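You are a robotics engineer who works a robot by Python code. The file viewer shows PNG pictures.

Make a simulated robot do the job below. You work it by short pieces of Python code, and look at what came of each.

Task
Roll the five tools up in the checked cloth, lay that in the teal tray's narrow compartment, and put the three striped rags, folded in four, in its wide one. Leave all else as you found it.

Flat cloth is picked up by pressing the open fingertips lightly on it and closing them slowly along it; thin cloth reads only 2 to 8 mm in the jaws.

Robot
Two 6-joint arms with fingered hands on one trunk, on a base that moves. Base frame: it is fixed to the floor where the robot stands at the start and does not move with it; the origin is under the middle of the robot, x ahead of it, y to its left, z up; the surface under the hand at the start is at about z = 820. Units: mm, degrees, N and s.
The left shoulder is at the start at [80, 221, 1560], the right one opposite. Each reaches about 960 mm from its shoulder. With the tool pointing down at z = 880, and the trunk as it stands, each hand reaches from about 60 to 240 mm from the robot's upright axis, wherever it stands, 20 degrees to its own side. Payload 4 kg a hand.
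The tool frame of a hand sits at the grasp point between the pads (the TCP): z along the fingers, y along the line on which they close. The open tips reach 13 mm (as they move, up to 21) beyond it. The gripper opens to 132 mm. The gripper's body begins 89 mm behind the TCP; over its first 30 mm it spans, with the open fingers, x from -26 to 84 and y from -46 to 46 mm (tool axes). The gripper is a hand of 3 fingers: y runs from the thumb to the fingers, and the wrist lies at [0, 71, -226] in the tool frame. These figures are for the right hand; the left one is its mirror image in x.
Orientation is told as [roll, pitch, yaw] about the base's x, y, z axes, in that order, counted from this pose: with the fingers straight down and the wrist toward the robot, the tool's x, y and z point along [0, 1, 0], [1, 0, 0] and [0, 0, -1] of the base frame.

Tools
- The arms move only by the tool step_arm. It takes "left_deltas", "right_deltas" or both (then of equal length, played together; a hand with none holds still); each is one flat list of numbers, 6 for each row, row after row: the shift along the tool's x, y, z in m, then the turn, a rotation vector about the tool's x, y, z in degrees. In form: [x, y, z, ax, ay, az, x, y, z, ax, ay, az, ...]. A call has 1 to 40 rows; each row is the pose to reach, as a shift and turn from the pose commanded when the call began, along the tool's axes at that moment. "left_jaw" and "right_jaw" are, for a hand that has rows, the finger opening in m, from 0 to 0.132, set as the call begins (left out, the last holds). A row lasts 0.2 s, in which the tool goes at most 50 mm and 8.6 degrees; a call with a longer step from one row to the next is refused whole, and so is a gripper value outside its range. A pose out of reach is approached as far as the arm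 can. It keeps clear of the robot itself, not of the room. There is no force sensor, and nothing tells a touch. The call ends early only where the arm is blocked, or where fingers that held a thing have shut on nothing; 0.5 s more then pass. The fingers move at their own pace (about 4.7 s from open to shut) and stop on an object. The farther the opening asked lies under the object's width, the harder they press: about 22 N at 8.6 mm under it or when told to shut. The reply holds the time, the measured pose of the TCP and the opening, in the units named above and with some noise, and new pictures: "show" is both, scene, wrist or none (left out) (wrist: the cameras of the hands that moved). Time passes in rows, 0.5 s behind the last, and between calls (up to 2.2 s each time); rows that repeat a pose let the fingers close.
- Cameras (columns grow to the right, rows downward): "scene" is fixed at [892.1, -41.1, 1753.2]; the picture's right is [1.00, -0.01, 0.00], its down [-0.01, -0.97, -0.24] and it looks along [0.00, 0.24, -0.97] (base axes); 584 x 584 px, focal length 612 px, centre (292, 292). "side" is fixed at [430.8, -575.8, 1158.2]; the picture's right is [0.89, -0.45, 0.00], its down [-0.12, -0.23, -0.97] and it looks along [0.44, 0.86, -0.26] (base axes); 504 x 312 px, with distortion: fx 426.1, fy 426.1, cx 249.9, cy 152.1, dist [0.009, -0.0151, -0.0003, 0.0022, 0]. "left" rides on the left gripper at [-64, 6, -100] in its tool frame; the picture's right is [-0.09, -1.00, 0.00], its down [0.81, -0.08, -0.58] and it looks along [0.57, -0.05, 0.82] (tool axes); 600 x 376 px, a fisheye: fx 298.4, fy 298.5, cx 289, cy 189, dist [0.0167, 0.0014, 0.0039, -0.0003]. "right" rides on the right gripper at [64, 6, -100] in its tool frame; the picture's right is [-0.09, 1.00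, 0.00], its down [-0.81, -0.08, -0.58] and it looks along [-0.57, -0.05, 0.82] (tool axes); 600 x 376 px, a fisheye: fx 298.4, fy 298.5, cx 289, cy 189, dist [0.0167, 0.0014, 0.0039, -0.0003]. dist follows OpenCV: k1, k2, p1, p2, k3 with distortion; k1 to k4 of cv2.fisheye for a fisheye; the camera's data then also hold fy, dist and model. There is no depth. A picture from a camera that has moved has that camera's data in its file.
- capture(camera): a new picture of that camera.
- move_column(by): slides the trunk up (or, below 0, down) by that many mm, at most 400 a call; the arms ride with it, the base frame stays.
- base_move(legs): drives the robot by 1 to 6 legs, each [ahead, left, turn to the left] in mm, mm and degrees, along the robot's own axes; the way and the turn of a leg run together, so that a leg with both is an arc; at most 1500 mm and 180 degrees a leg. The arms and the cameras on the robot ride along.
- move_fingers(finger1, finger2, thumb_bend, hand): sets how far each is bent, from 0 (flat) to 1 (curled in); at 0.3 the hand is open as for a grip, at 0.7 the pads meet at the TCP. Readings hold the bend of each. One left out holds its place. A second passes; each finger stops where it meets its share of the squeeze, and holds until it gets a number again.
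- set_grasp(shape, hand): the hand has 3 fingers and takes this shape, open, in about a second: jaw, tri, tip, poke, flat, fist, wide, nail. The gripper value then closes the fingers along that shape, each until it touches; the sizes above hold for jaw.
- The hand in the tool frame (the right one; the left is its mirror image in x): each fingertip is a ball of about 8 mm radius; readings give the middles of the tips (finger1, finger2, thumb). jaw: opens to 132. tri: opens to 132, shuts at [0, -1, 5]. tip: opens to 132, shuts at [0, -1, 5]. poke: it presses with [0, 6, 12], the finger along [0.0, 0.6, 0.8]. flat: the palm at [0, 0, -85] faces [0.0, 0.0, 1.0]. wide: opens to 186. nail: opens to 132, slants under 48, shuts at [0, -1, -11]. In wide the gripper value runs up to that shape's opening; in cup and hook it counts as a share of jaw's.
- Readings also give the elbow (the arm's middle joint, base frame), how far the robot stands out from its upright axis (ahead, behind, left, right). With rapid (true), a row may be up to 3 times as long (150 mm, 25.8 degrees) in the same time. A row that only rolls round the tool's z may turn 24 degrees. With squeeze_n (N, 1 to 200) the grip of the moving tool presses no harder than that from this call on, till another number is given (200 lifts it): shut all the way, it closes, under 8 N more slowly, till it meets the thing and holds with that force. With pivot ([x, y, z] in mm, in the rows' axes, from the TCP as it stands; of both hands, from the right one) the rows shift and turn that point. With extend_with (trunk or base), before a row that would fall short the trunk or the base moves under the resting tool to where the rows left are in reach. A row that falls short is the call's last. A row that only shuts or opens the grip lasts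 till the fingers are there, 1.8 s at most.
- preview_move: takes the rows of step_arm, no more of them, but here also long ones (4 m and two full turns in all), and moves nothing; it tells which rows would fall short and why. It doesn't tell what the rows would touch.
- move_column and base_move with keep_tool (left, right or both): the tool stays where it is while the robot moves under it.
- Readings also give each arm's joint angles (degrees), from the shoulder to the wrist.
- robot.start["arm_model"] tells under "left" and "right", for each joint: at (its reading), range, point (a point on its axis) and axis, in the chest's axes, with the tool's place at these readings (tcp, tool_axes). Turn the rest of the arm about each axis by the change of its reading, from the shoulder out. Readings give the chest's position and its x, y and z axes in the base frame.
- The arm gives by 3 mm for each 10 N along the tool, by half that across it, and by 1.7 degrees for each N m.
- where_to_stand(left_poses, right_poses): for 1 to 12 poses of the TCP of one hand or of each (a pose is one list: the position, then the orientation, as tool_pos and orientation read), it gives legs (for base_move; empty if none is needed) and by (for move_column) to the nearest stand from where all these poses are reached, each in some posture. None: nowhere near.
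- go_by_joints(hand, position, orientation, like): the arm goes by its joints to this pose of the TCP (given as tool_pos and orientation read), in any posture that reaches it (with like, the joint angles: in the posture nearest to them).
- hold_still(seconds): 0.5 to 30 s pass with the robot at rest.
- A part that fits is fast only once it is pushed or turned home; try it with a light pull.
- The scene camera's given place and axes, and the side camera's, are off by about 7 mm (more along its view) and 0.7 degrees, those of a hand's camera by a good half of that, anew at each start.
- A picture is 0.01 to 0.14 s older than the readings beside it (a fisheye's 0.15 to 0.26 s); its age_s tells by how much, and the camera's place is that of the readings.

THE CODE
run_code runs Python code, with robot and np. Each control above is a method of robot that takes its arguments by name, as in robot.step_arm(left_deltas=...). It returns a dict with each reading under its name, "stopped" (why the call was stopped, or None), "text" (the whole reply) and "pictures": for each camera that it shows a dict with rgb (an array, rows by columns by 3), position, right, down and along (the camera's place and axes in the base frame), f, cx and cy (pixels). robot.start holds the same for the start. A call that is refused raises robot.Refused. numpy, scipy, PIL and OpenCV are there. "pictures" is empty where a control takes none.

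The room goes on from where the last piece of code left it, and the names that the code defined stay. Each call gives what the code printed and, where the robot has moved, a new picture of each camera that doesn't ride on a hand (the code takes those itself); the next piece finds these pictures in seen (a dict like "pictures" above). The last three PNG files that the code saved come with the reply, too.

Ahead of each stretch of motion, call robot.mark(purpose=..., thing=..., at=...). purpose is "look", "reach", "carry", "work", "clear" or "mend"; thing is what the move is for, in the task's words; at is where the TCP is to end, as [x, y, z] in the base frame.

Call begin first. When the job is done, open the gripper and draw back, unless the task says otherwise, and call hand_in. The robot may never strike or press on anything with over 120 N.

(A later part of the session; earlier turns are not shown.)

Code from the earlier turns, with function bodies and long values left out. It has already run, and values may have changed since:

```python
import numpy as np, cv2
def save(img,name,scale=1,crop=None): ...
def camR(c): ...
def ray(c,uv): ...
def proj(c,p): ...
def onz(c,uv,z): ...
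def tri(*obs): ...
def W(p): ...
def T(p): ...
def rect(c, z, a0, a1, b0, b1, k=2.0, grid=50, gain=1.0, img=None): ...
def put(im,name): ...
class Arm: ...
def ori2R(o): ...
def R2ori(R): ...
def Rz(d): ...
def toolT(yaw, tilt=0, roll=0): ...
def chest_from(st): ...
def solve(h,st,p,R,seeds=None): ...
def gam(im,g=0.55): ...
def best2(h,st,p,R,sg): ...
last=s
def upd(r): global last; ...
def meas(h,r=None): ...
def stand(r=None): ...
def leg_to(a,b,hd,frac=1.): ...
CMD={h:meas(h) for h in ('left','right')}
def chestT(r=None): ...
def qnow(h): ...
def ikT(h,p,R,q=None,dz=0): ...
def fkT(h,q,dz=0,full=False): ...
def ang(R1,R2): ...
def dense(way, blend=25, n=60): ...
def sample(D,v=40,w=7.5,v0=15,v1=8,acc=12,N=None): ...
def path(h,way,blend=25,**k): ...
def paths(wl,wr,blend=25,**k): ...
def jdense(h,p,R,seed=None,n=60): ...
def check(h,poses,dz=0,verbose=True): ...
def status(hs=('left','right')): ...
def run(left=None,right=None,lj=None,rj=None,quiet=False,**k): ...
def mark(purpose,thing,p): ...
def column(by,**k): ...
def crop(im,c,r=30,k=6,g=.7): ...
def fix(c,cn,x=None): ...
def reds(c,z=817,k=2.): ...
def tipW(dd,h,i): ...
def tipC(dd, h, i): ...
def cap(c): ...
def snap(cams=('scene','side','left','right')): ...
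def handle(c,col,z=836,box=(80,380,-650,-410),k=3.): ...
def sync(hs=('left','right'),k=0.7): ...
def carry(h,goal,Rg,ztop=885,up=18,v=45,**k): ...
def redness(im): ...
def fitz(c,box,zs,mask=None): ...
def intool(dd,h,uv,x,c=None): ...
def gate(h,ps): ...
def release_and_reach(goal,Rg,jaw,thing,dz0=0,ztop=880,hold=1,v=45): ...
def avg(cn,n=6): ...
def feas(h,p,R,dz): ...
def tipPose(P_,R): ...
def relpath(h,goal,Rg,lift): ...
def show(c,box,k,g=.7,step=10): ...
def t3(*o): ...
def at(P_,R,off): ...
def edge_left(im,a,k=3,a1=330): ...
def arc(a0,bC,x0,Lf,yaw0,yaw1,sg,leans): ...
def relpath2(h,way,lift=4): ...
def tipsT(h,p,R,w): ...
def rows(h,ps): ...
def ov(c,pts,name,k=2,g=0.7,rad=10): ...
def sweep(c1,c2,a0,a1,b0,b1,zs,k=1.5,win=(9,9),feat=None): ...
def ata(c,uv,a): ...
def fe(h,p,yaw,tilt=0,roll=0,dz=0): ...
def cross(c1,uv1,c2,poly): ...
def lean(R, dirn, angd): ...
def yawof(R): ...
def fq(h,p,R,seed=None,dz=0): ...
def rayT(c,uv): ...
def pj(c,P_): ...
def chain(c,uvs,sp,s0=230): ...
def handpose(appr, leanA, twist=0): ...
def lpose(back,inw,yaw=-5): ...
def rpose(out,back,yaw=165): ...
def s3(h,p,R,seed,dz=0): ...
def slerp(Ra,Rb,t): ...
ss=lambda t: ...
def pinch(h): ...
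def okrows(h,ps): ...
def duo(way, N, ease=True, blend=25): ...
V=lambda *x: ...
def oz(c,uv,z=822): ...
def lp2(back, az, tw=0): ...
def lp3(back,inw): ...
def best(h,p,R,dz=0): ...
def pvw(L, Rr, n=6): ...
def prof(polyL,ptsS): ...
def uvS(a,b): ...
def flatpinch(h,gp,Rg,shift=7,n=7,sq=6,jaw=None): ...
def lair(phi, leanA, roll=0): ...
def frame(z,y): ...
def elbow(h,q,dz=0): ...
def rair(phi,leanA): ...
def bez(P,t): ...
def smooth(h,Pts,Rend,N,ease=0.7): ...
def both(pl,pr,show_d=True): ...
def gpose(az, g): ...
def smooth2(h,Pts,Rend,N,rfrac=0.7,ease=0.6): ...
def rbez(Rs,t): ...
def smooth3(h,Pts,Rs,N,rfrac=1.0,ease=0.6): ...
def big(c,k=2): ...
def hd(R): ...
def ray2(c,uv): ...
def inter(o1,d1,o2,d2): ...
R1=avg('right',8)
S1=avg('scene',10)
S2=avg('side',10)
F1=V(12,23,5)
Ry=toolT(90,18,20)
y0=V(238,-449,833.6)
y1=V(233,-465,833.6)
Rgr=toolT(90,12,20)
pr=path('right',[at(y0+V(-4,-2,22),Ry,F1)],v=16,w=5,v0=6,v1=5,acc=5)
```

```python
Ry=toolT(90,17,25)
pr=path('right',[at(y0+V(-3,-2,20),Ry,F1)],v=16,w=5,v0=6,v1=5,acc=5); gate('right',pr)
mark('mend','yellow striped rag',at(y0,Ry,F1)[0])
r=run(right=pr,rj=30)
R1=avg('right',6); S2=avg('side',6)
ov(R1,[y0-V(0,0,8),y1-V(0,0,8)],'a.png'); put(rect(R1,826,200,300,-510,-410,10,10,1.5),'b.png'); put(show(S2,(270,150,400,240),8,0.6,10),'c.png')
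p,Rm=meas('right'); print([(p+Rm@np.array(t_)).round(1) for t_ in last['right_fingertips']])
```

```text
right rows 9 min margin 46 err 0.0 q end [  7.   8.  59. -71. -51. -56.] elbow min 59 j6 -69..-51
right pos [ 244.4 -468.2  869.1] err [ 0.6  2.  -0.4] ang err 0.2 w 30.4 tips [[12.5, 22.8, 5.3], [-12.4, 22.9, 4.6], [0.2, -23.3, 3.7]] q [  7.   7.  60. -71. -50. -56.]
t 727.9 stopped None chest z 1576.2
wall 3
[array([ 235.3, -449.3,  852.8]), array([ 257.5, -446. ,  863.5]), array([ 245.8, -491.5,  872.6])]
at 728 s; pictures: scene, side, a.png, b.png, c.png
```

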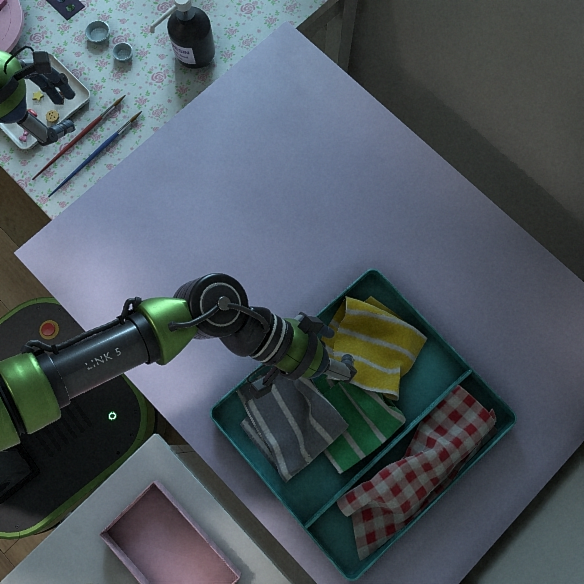

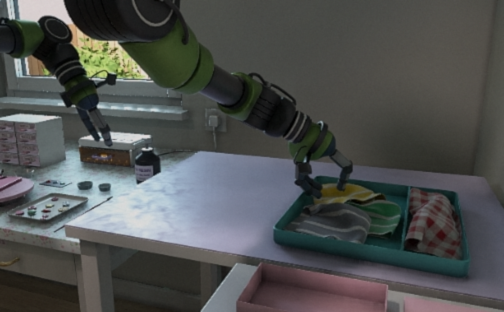

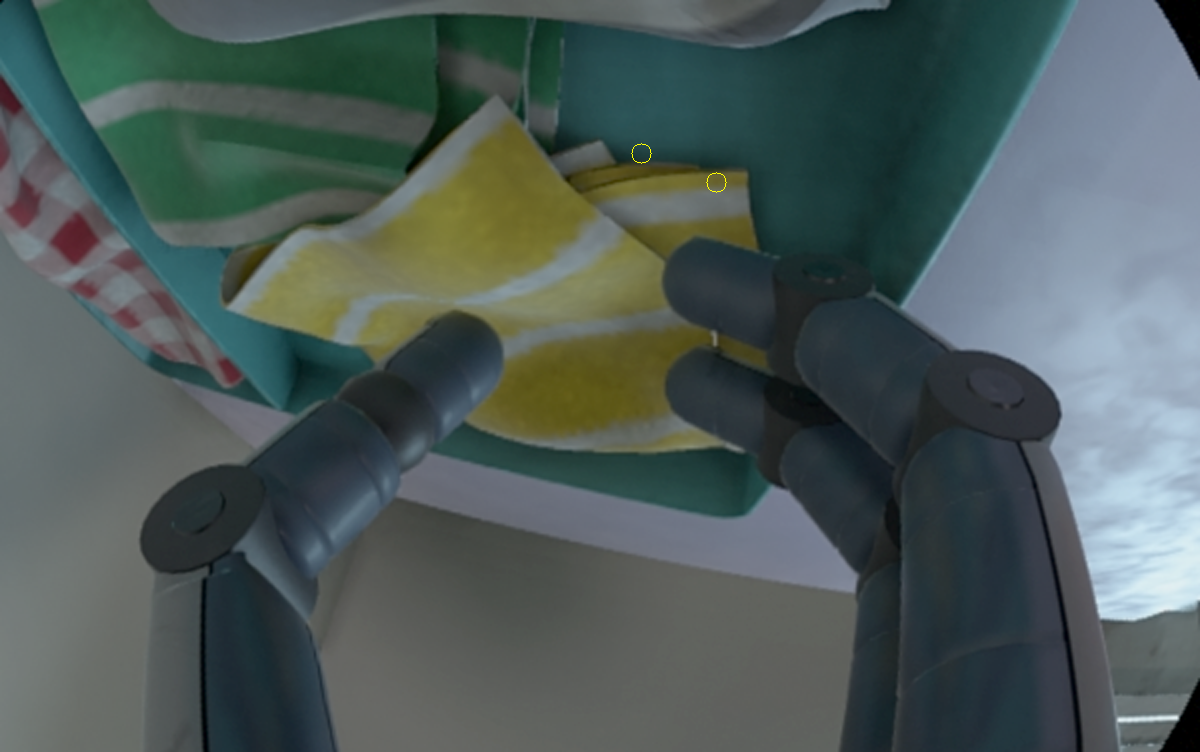

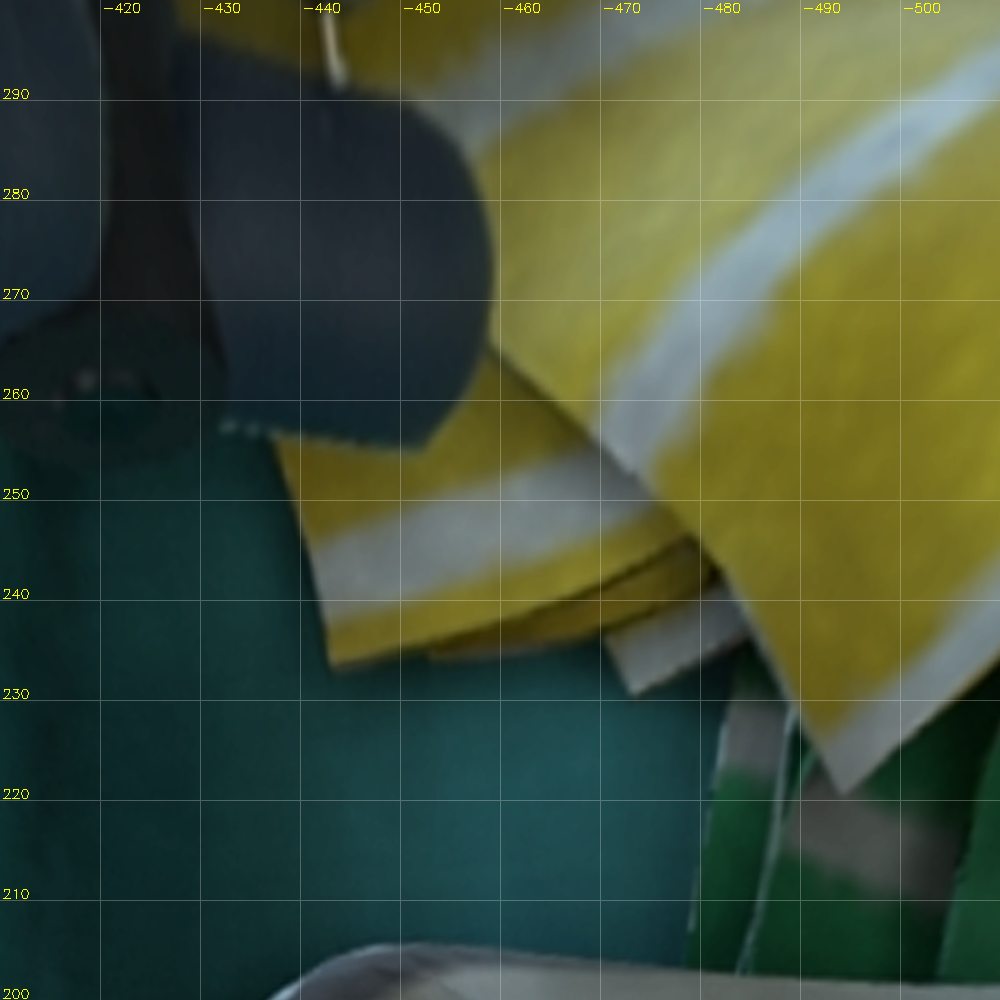

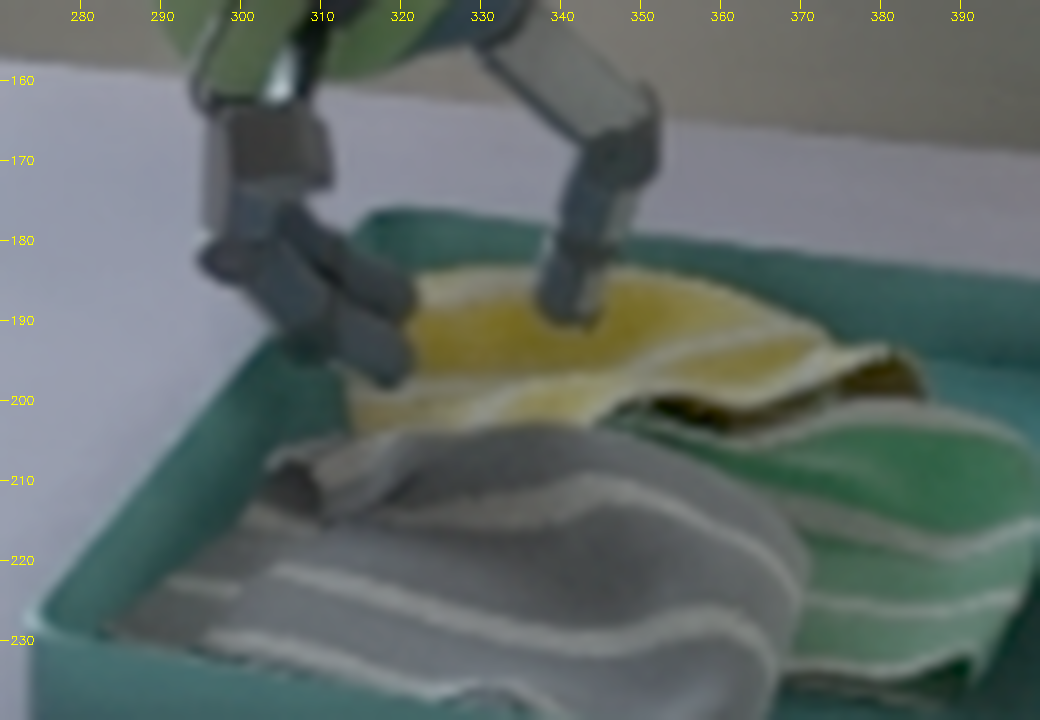

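```python
y0=V(242.5,-456.5,833.6); y1=V(237.5,-474,833.6)
pr=[at(y0+V(-d_,d_,z_),Ry,F1) for d_,z_ in ((4,15),(2,9),(0.5,3.5),(0,0.7),(0,0))]+[at(y0+(y1-y0)*s_,Ry,F1) for s_ in (0.1,0.32,0.58,0.82,1)]+[at(y1+V(0,0,z_),Ry,F1) for z_ in (2.5,9)]
Rgr=toolT(90,12,22); g0=V(130,-443,833.8)
pr+=sample(dense([pr[-1],at(y1+V(-6,6,40),Ry,F1),at(g0+V(40,-4,52),Rgr,F1),at(g0+V(2,0,26),Rgr,F1)],20),v=18,w=5,v0=10,v1=5,acc=5)
gate('right',pr); print(okrows('right',pr))
mark('mend','yellow striped rag',at(y1,Ry,F1)[0])
r=run(right=pr)
R1=avg('right',6); S2=avg('side',6); S1=avg('scene',6)
ov(R1,[g0-V(0,0,8)],'a.png'); put(rect(S1,828,100,390,-630,-400,3.8,20,1.5),'b.png'); put(rect(R1,827,60,220,-540,-400,7,10,1.5),'c.png')
```

```text
right rows 22 min margin 48 err 0.0 q end [ 12.  -7.  80. -59. -50. -70.] elbow min 50 j6 -52..-46
(np.float64(17.4), np.float64(1.6))
right pos [ 141.5 -462.1  872.9] err [ 0.3  1.5 -0.6] ang err 0.4 w 30.0 tips [[11.9, 24.6, 6.5], [-12.4, 22.9, 4.6], [0.2, -23.3, 3.7]] q [ 13.  -8.  81. -59. -49. -70.]
t 732.8 stopped None chest z 1576.2
wall 24
at 733 s; pictures: scene, side, a.png, b.png, c.png
```

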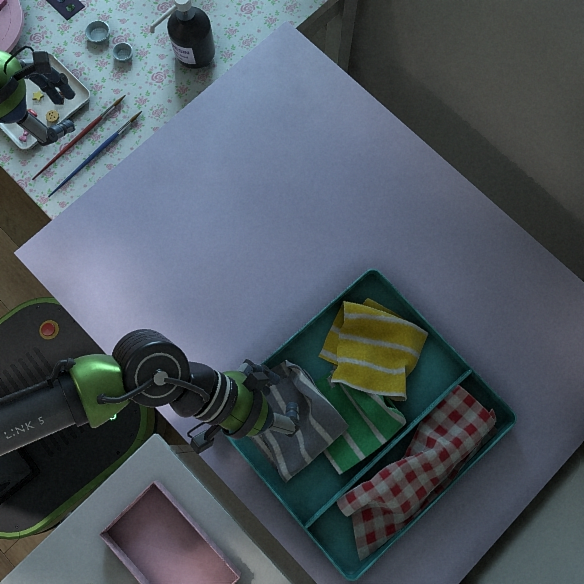

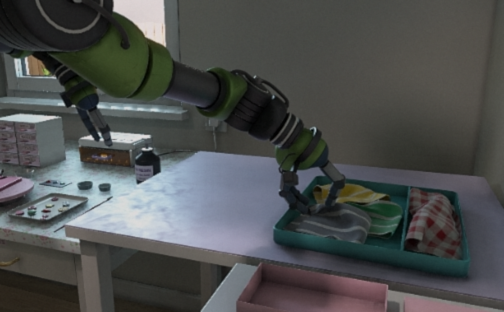

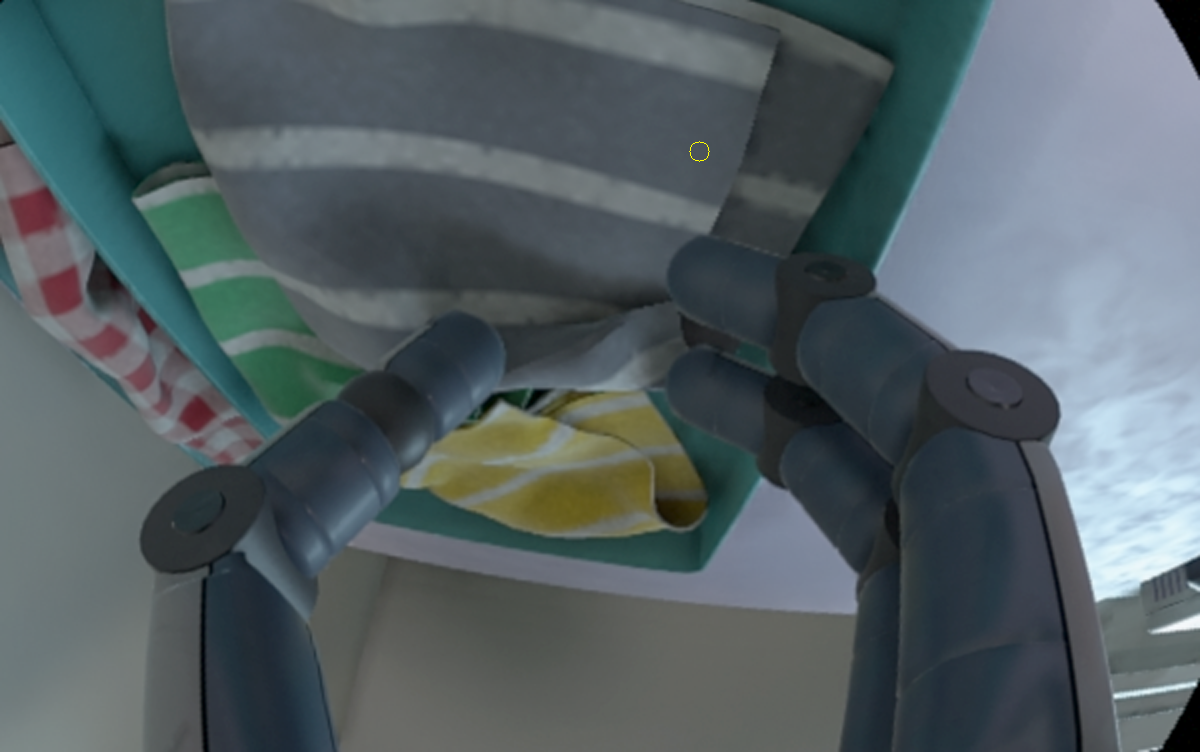

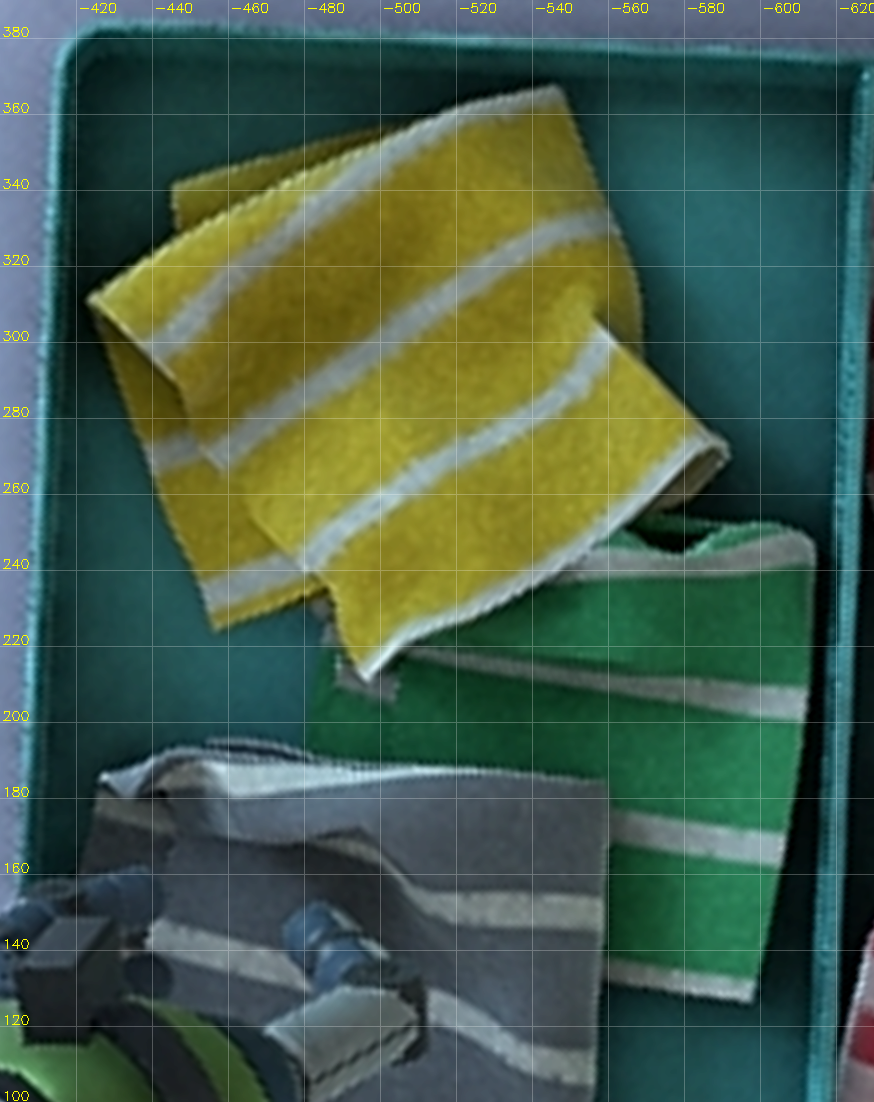

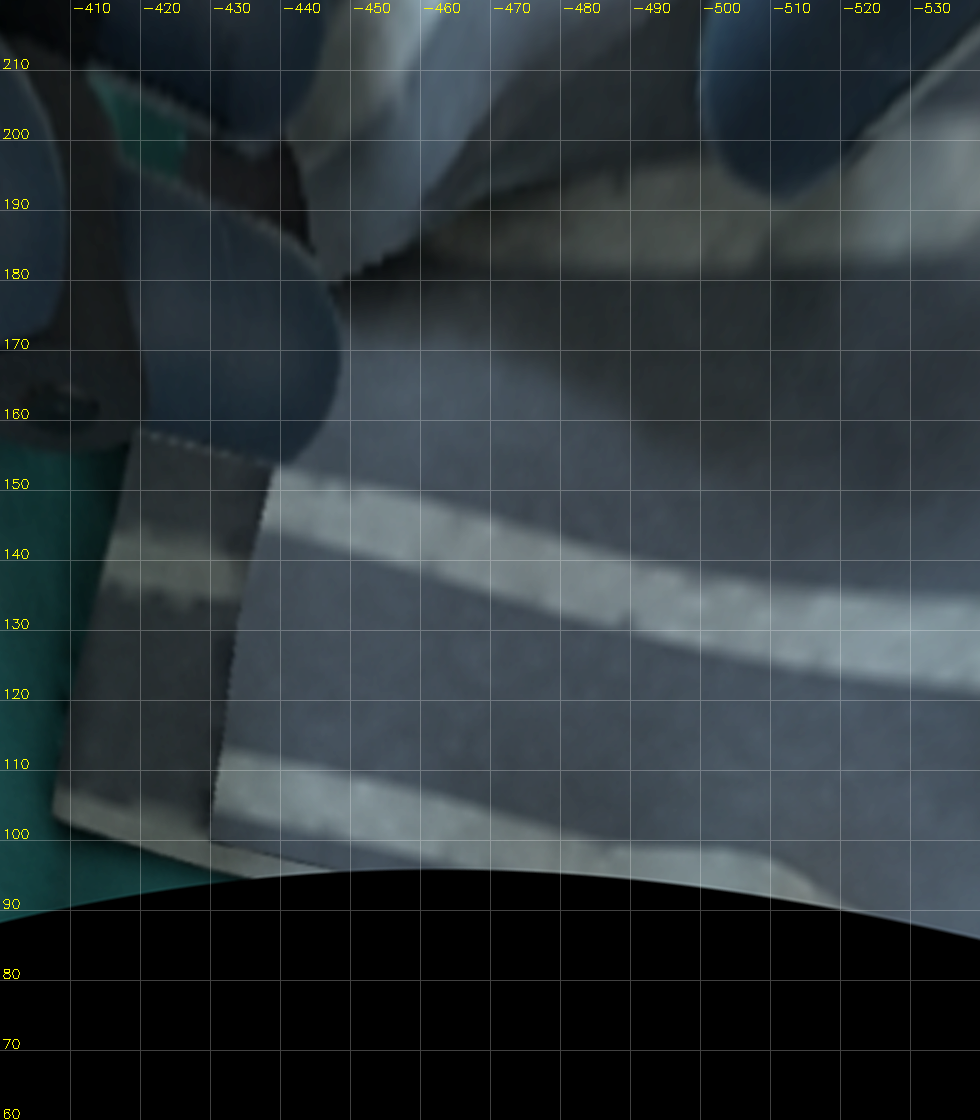

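```python
Rgr=toolT(90,6,22); F1=V(12,23.5,5.5)
g0=V(131,-443.5,833.6); g1=V(106,-452.5,833.6)
R0=CMD['right'][1]
pr=[at(g0+V(d_,0,z_),slerp(R0,Rgr,s_),F1) for d_,z_,s_ in ((1,21,0.3),(0.5,13,0.7),(0,6,1),(0,1.5,1),(0,0,1))]+[at(g0+(g1-g0)*s_,Rgr,F1) for s_ in (0.08,0.25,0.47,0.7,0.9,1)]+[at(g1+V(0,0,z_),Rgr,F1) for z_ in (2.5,10)]
pr+=sample(dense([pr[-1],at(g1+V(0,0,60),Rgr,F1),(V(125,-420,950),toolT(92,4,14))],20),v=20,w=5,v0=10,v1=8,acc=5)
gate('right',pr); print(okrows('right',pr))
t=robot.preview_move(right_deltas=rows('right',pr))['text'].split('\n')[0]; print(t)
if t.startswith('every'):
    mark('mend','grey striped rag',at(g1,Rgr,F1)[0])
    r=run(right=pr)
    R1=avg('right',6); S2=avg('side',6); S1=avg('scene',6)
    ov(R1,[],'a.png'); put(rect(S1,828,30,390,-630,-390,3.1,20,1.5),'b.png'); put(show(S2,(265,165,425,260),7,0.6,10),'c.png')
```

```text
right rows 22 min margin 47 err 0.0 q end [  9. -10. 100. -41. -68. -93.] elbow min 75 j6 -68..-42
(np.float64(17.8), np.float64(2.4))
every row is in reach
right pos [ 125.4 -418.7  949.4] err [ 0.4  1.3 -0.6] ang err 0.6 w 29.9 tips [[12.1, 22.8, 6.0], [-12.4, 22.9, 4.6], [0.2, -23.3, 3.7]] q [ 10. -11. 101. -41. -68. -93.]
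t 738.2 stopped None chest z 1576.2
wall 17
at 738 s; pictures: scene, side, a.png, b.png, c.png
```

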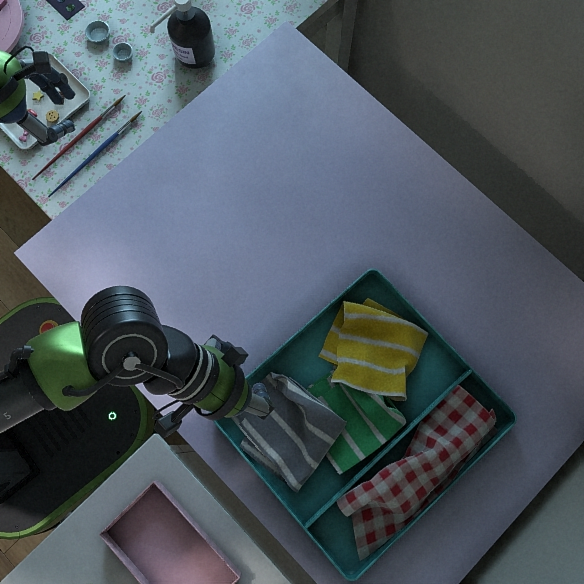

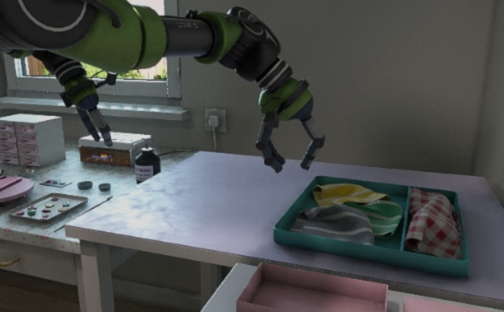

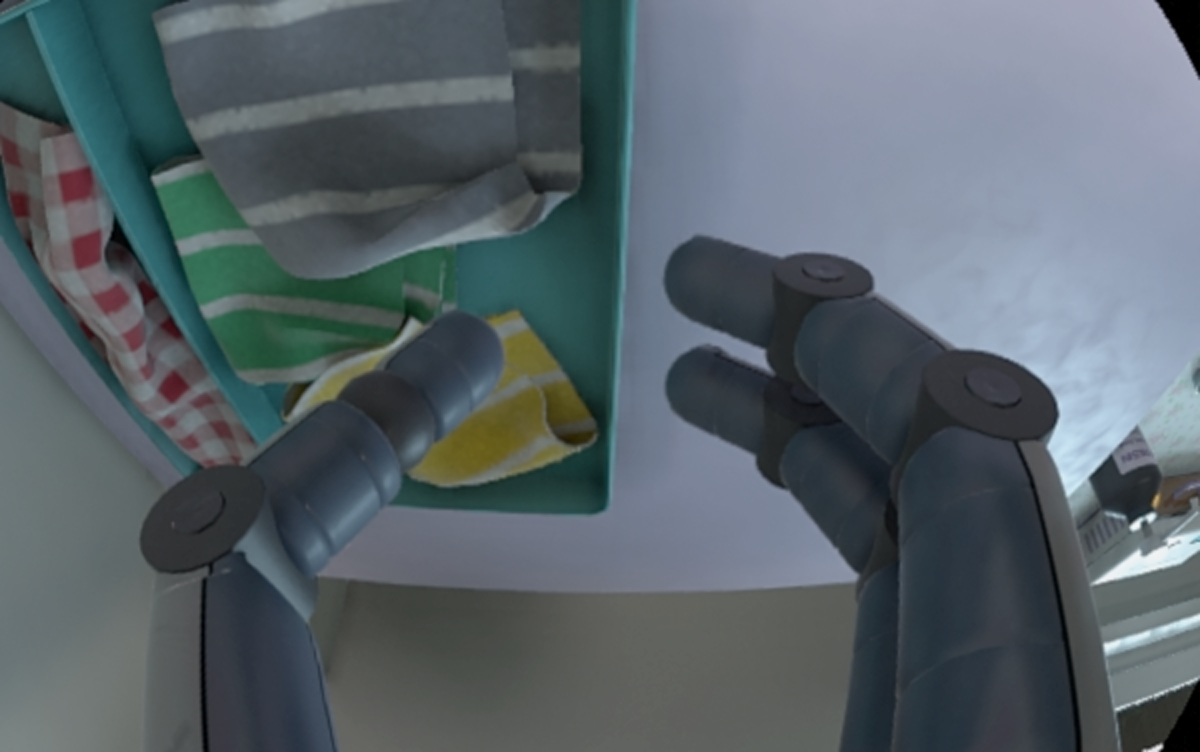

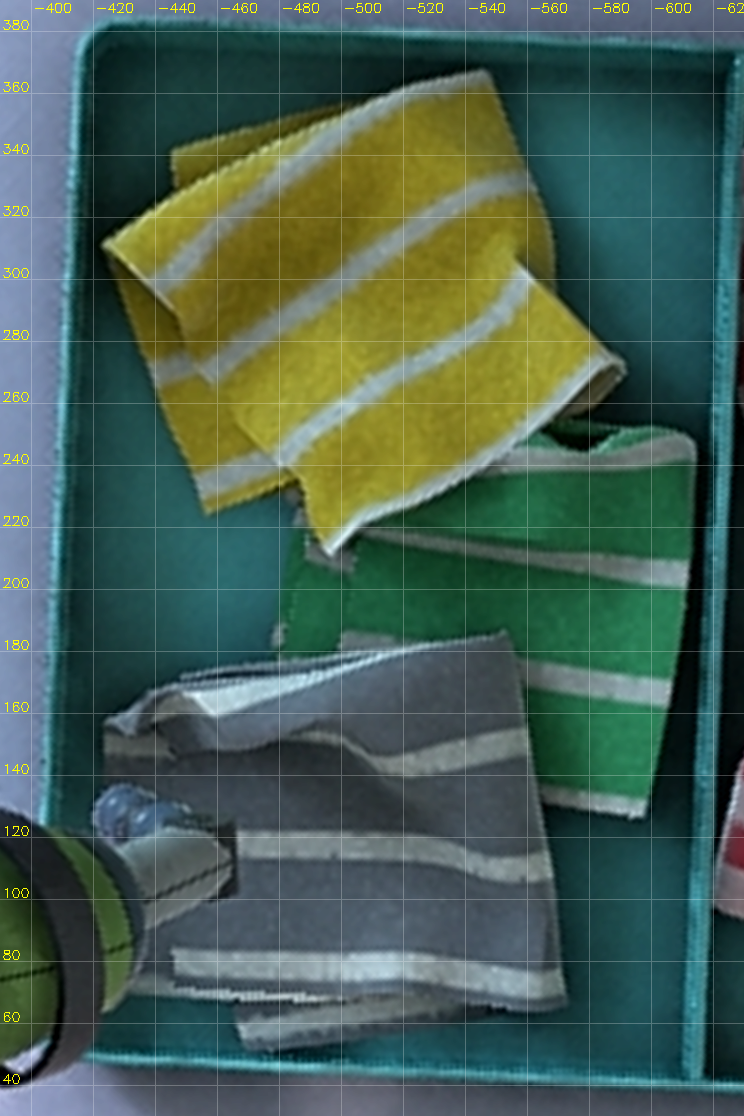

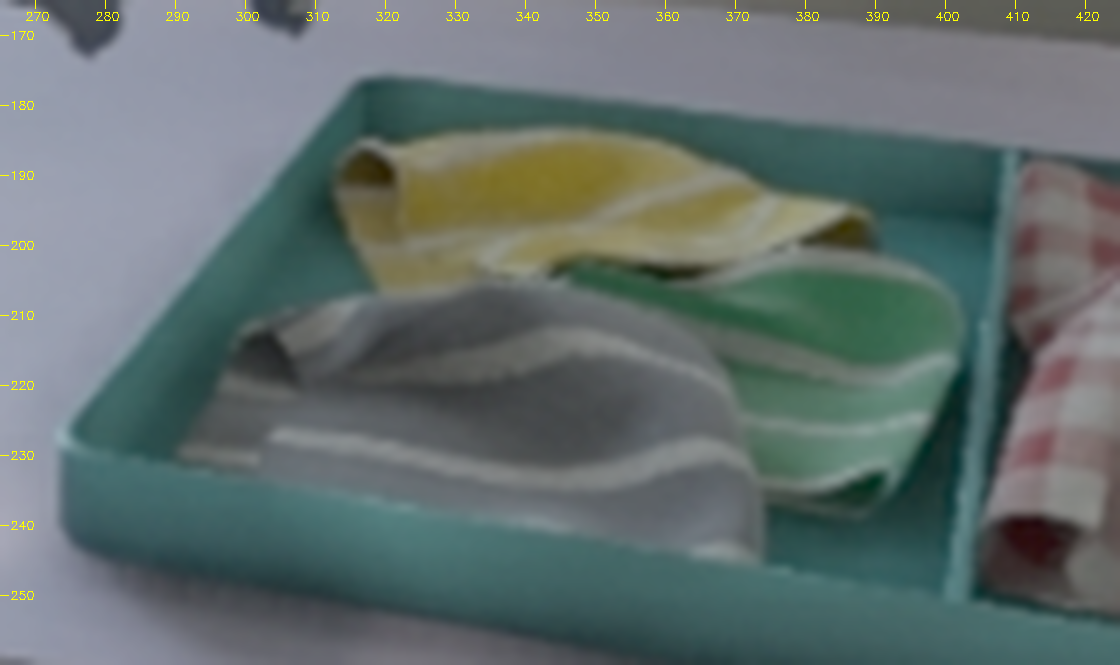

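```python
THo=V(0,-44,4)
Rk=toolT(90,-24,0); k0=V(84,-432,832.8); k1=V(90,-457,832.8)
for q in (k0,k1):
    p_=at(q,Rk,THo)[0]; print(p_.round(0),[t_.round(0) for t_ in tipsT('right',p_,Rk,70)],s3('right',p_,Rk,None))
pr=path('right',[at(k0+V(2,0,26),Rk,THo)],v=14,w=5,v0=6,v1=5,acc=5); gate('right',pr)
print([[t_.round(0) for t_ in tipsT('right',p_,R_,70)] for p_,R_ in pr[-3:]])
mark('mend','grey striped rag',at(k0,Rk,THo)[0])
r=run(right=pr,rj=70)
R1=avg('right',6); S2=avg('side',6)
ov(R1,[k0-V(0,0,8),k1-V(0,0,8)],'a.png'); put(rect(R1,826,40,160,-540,-395,7.5,10,1.5),'b.png'); put(show(S2,(240,170,400,260),7,0.6,10),'c.png')
p,Rm=meas('right'); print([(p+Rm@np.array(t_)).round(1) for t_ in last['right_fingertips']])
```

```text
[  84. -393.  854.] [array([  72., -352.,  867.]), array([  96., -352.,  867.]), array([  84., -431.,  833.])] 78/-15/-71/-113
[  90. -418.  854.] [array([  78., -377.,  867.]), array([ 102., -377.,  867.]), array([  90., -456.,  833.])] 75/-15/-70/-116
right rows 8 min margin 40 err 0.0 q end [  22.   -2.   84.  -15.  -75. -114.] elbow min 84 j6 -75..-69
[[array([  81., -356.,  902.]), array([ 104., -356.,  903.]), array([  94., -437.,  875.])], [array([  76., -353.,  896.]), array([ 100., -353.,  896.]), array([  89., -433.,  865.])], [array([  74., -352.,  893.]), array([  98., -352.,  893.]), array([  86., -431.,  859.])]]
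right pos [  85.9 -392.8  879.5] err [-0.1  0.6 -0.9] ang err 0.2 w 69.4 tips [[12.5, 42.3, 5.4], [-11.2, 42.8, 4.5], [0.2, -44.3, 4.2]] q [  22.   -2.   84.  -14.  -75. -114.]
t 740.1 stopped None chest z 1576.2
wall 2
[array([  73.3, -352. ,  891.8]), array([  97. , -351.8,  892.9]), array([  85.9, -431.5,  857.6])]
at 740 s; pictures: scene, side, a.png, b.png, c.png
```

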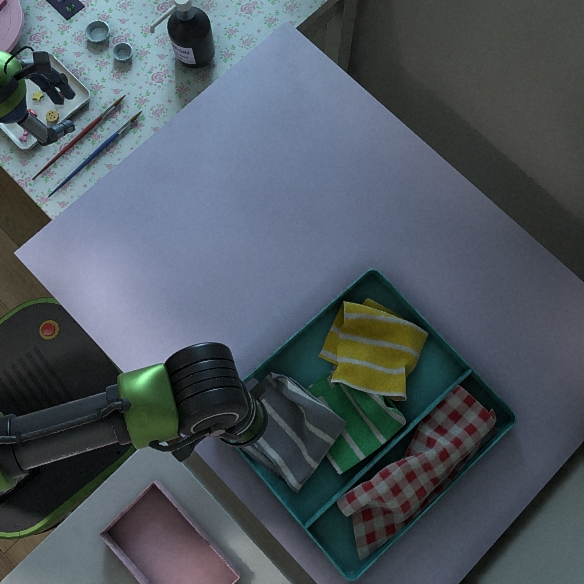

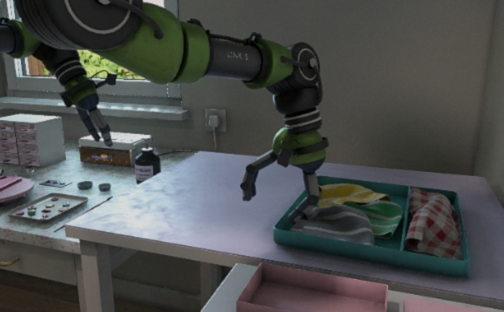

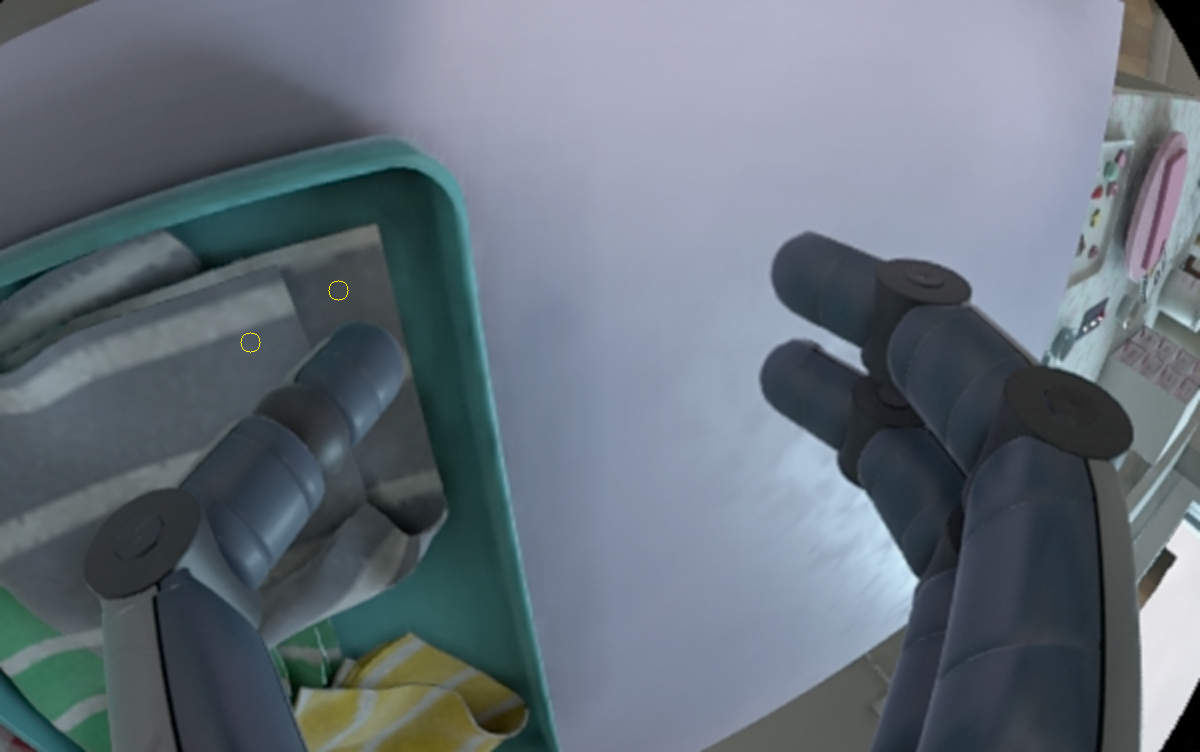

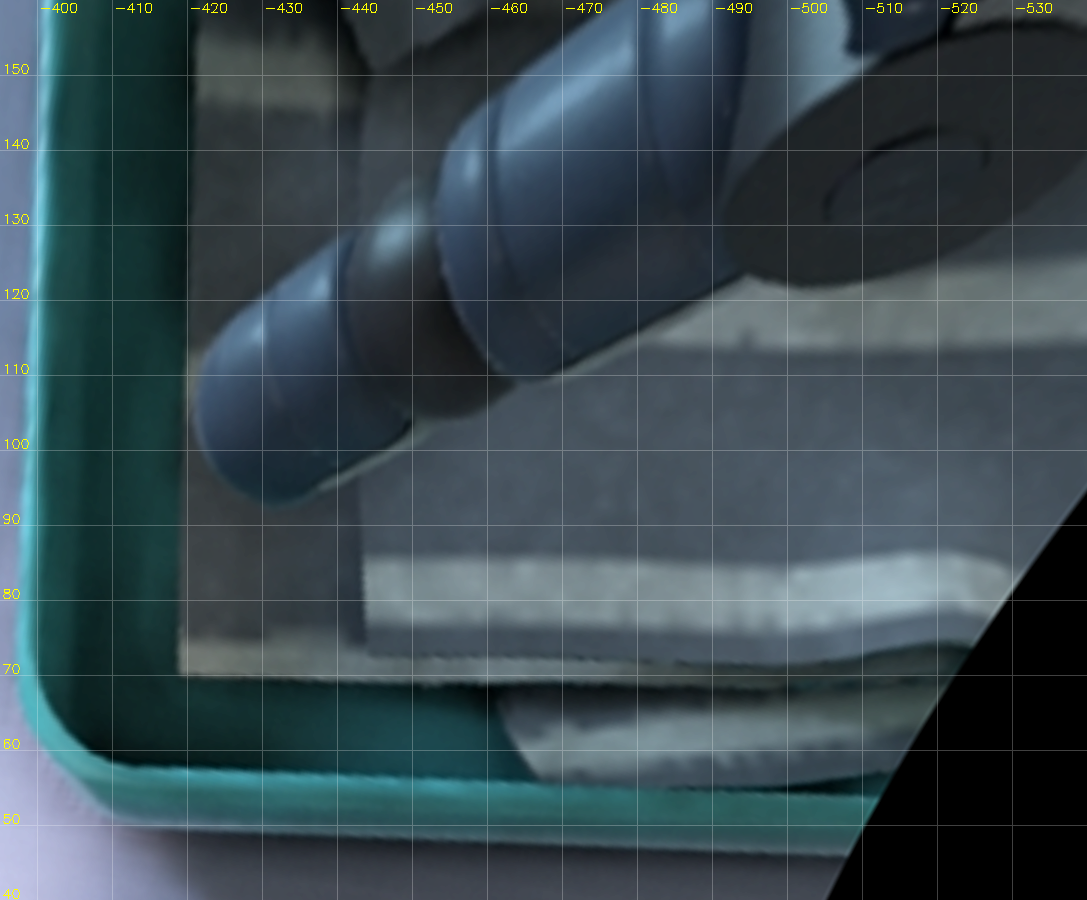

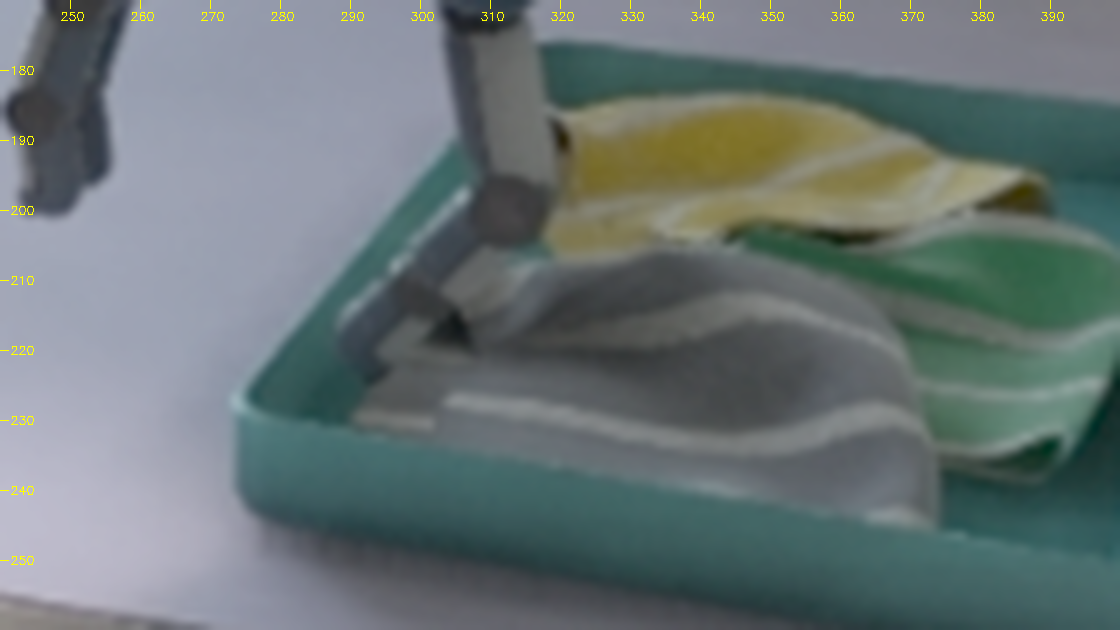

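```python
k0=V(85,-428.5,833.2); k1=V(81,-455.5,833.4)
pr=[at(k0+V(0,-d_,z_),Rk,THo) for d_,z_ in ((2.5,20),(1.5,12),(0.5,5),(0,1.2),(0,0))]+[at(k0+(k1-k0)*s_,Rk,THo) for s_ in (0.07,0.22,0.4,0.58,0.76,0.92,1)]+[at(k1+V(0,0,z_),Rk,THo) for z_ in (2.5,10)]
gate('right',pr)
mark('mend','grey striped rag',at(k1,Rk,THo)[0])
r=run(right=pr+[at(k1+V(0,2,24),Rk,THo)])
R1=avg('right',6); S2=avg('side',6); S1=avg('scene',6)
ov(R1,[],'a.png'); put(rect(R1,826,40,200,-600,-400,5.5,10,1.5),'b.png'); put(show(S2,(260,170,420,260),7,0.6,10),'c.png')
```

```text
right rows 14 min margin 41 err 0.0 q end [  25.   -0.   79.  -15.  -72. -117.] elbow min 77 j6 -74..-70
right pos [  81.  -414.2  878.3] err [-0.   0.7 -0.7] ang err 0.2 w 70.2 tips [[12.5, 42.3, 5.4], [-11.2, 42.8, 4.5], [0.3, -44.9, 3.9]] q [  25.   -1.   83.  -14.  -74. -118.]
t 743.7 stopped None chest z 1576.2
wall 18
at 744 s; pictures: scene, side, a.png, b.png, c.png
```

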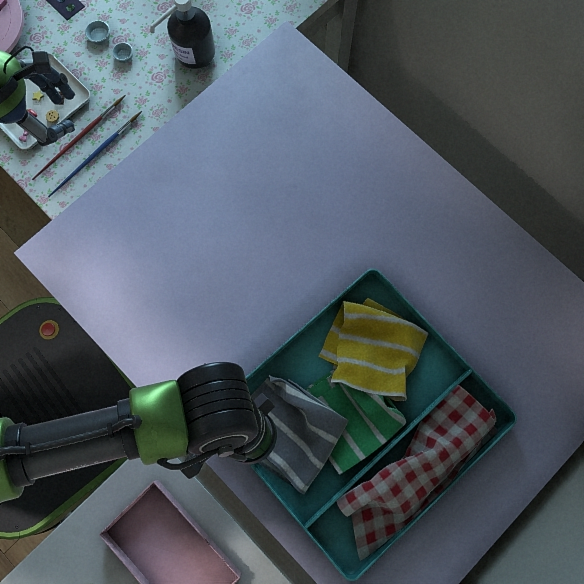

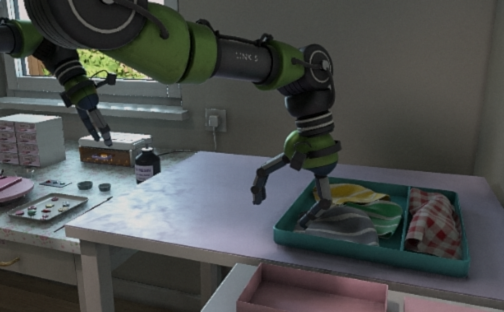

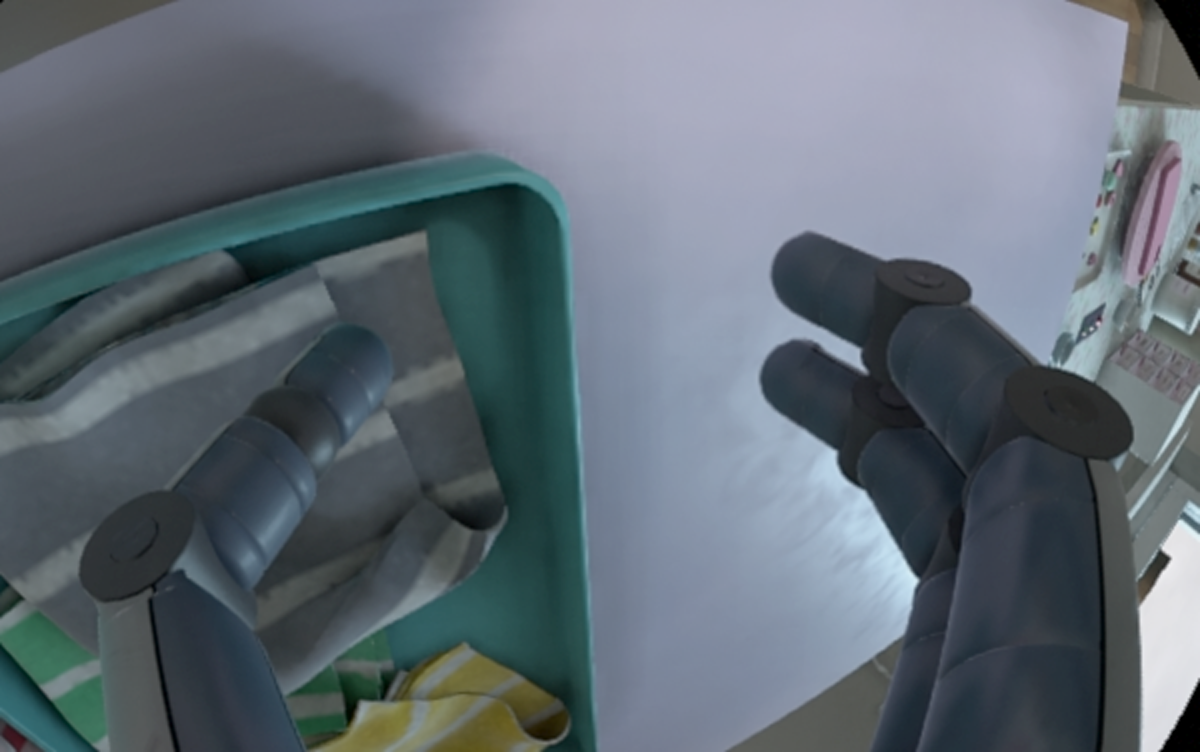

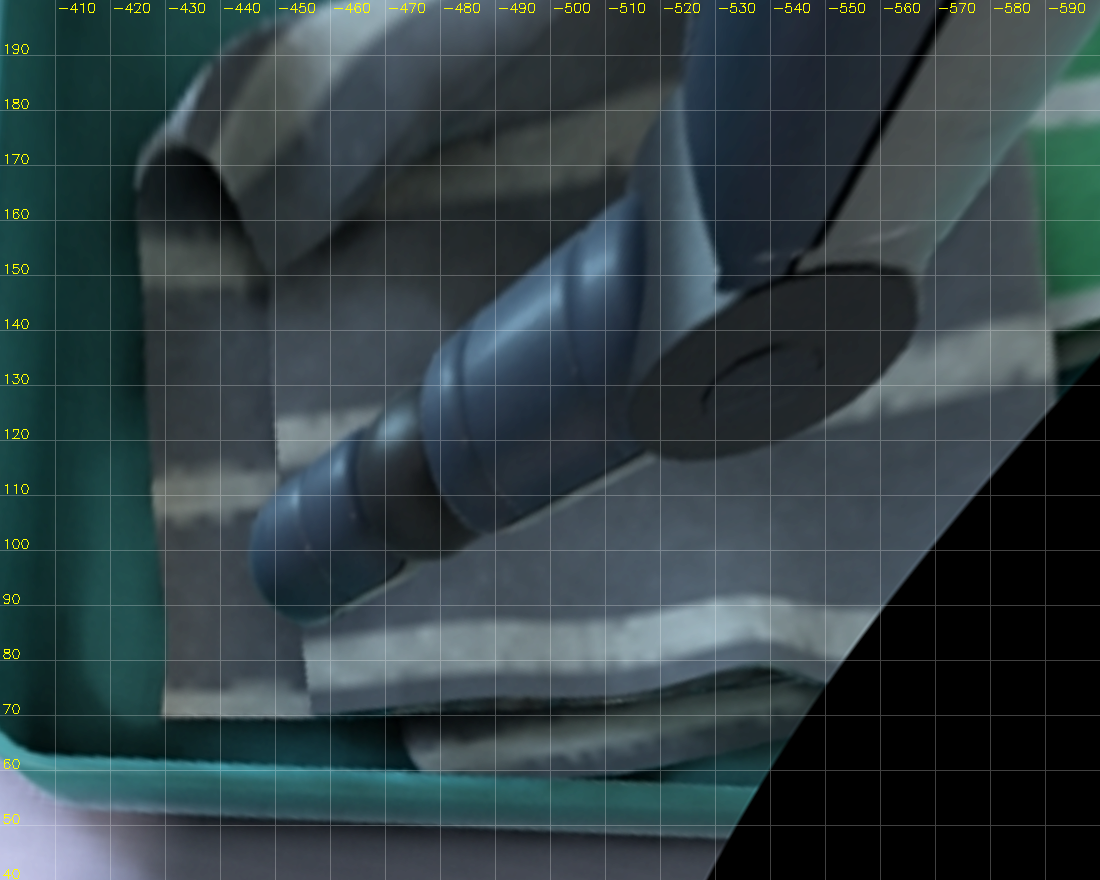

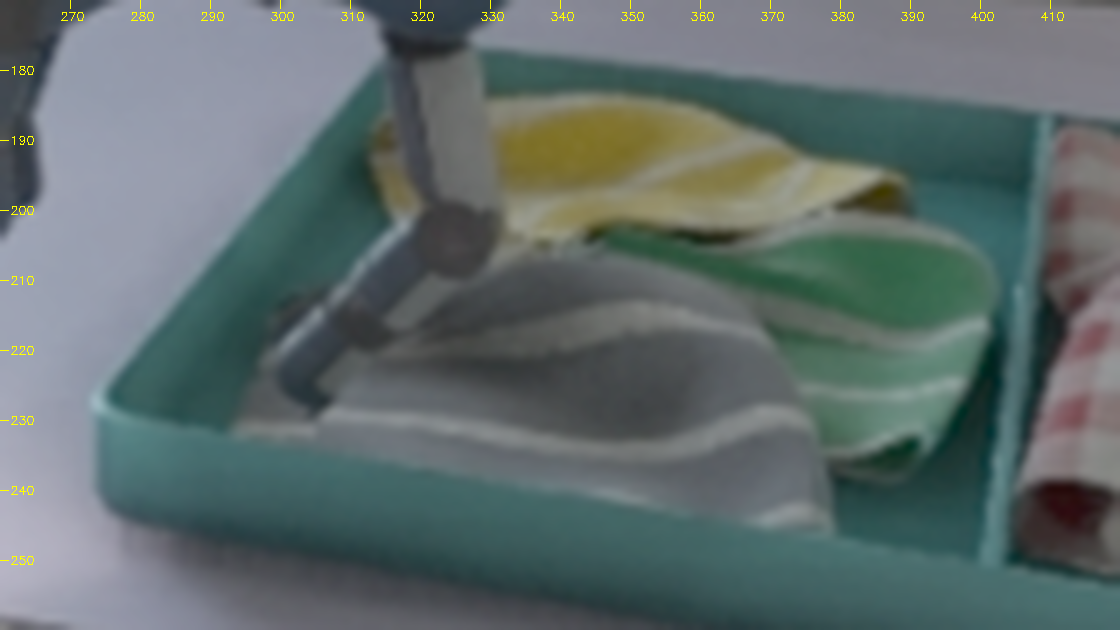

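```python
from scipy.optimize import brentq
THo=V(0,-44.3,4.1); F2=V(-11.8,42.8,4.7)
yw,rl=75,-25
tl=brentq(lambda t:(toolT(yw,t,rl)@(F2-THo))[2],-15,15); Rm2=toolT(yw,tl,rl); print(tl)
T0=V(65,-520.5,832.5); pm=at(T0,Rm2,THo)[0]
print(pm.round(1),[(pm+Rm2@o).round(1) for o in (THo,F2,V(12,42.8,4.7))])
print('mid joints',[(pm+Rm2@V(*o)).round(0) for o in ((0,-56,-17),(0,-66,-50),(12,55,-17),(-12,55,-17),(-28,0,-85))])
print(s3('right',pm,Rm2,None))
pr=path('right',[(pm+V(3,0,27),Rm2)],v=12,w=5,v0=5,v1=4,acc=4); gate('right',pr)
for p_,R_ in pr: print([t_.round(0) for t_ in tipsT('right',p_,R_,70)])
print(robot.preview_move(right_deltas=rows('right',pr+[(pm,Rm2)]))['text'].split('\n')[0])
put(show(R1,(0,100,170,230),6.5,0.6,10),'a.png')
put(rect(S1,826,30,200,-620,-420,5.5,10,1.5),'b.png')
```

```text
-3.6332923676019866
[  78.1 -478.5  839. ] [array([  65. , -520.5,  832.5]), array([  97.7, -438.9,  832.5]), array([  76.7, -433.9,  842.5])]
mid joints [array([  70., -535.,  851.]), array([  81., -550.,  880.]), array([  88., -426.,  863.]), array([ 110., -431.,  853.]), array([ 136., -498.,  904.])]
39/-41/-81/-95
right rows 9 min margin 28 err 0.0 q end [  19.   19.   49.  -40.  -87. -100.] elbow min 49 j6 -87..-75
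[array([  70., -377.,  891.]), array([  94., -377.,  890.]), array([  80., -457.,  858.])]
[array([  71., -383.,  889.]), array([  95., -384.,  887.]), array([  79., -464.,  858.])]
[array([  73., -391.,  886.]), array([  96., -392.,  883.]), array([  77., -473.,  858.])]
[array([  74., -399.,  883.]), array([  98., -401.,  878.]), array([  75., -483.,  858.])]
[array([  76., -408.,  879.]), array([  99., -411.,  873.]), array([  73., -492.,  858.])]
[array([  77., -417.,  876.]), array([ 100., -420.,  869.]), array([  71., -501.,  859.])]
[array([  78., -425.,  873.]), array([ 100., -429.,  864.]), array([  70., -510.,  859.])]
[array([  79., -431.,  871.]), array([ 101., -435.,  861.]), array([  69., -516.,  859.])]
[array([  80., -434.,  869.]), array([ 101., -439.,  859.]), array([  68., -519.,  860.])]
every row is in reach
at 744 s; pictures: scene, side, a.png, b.png
```

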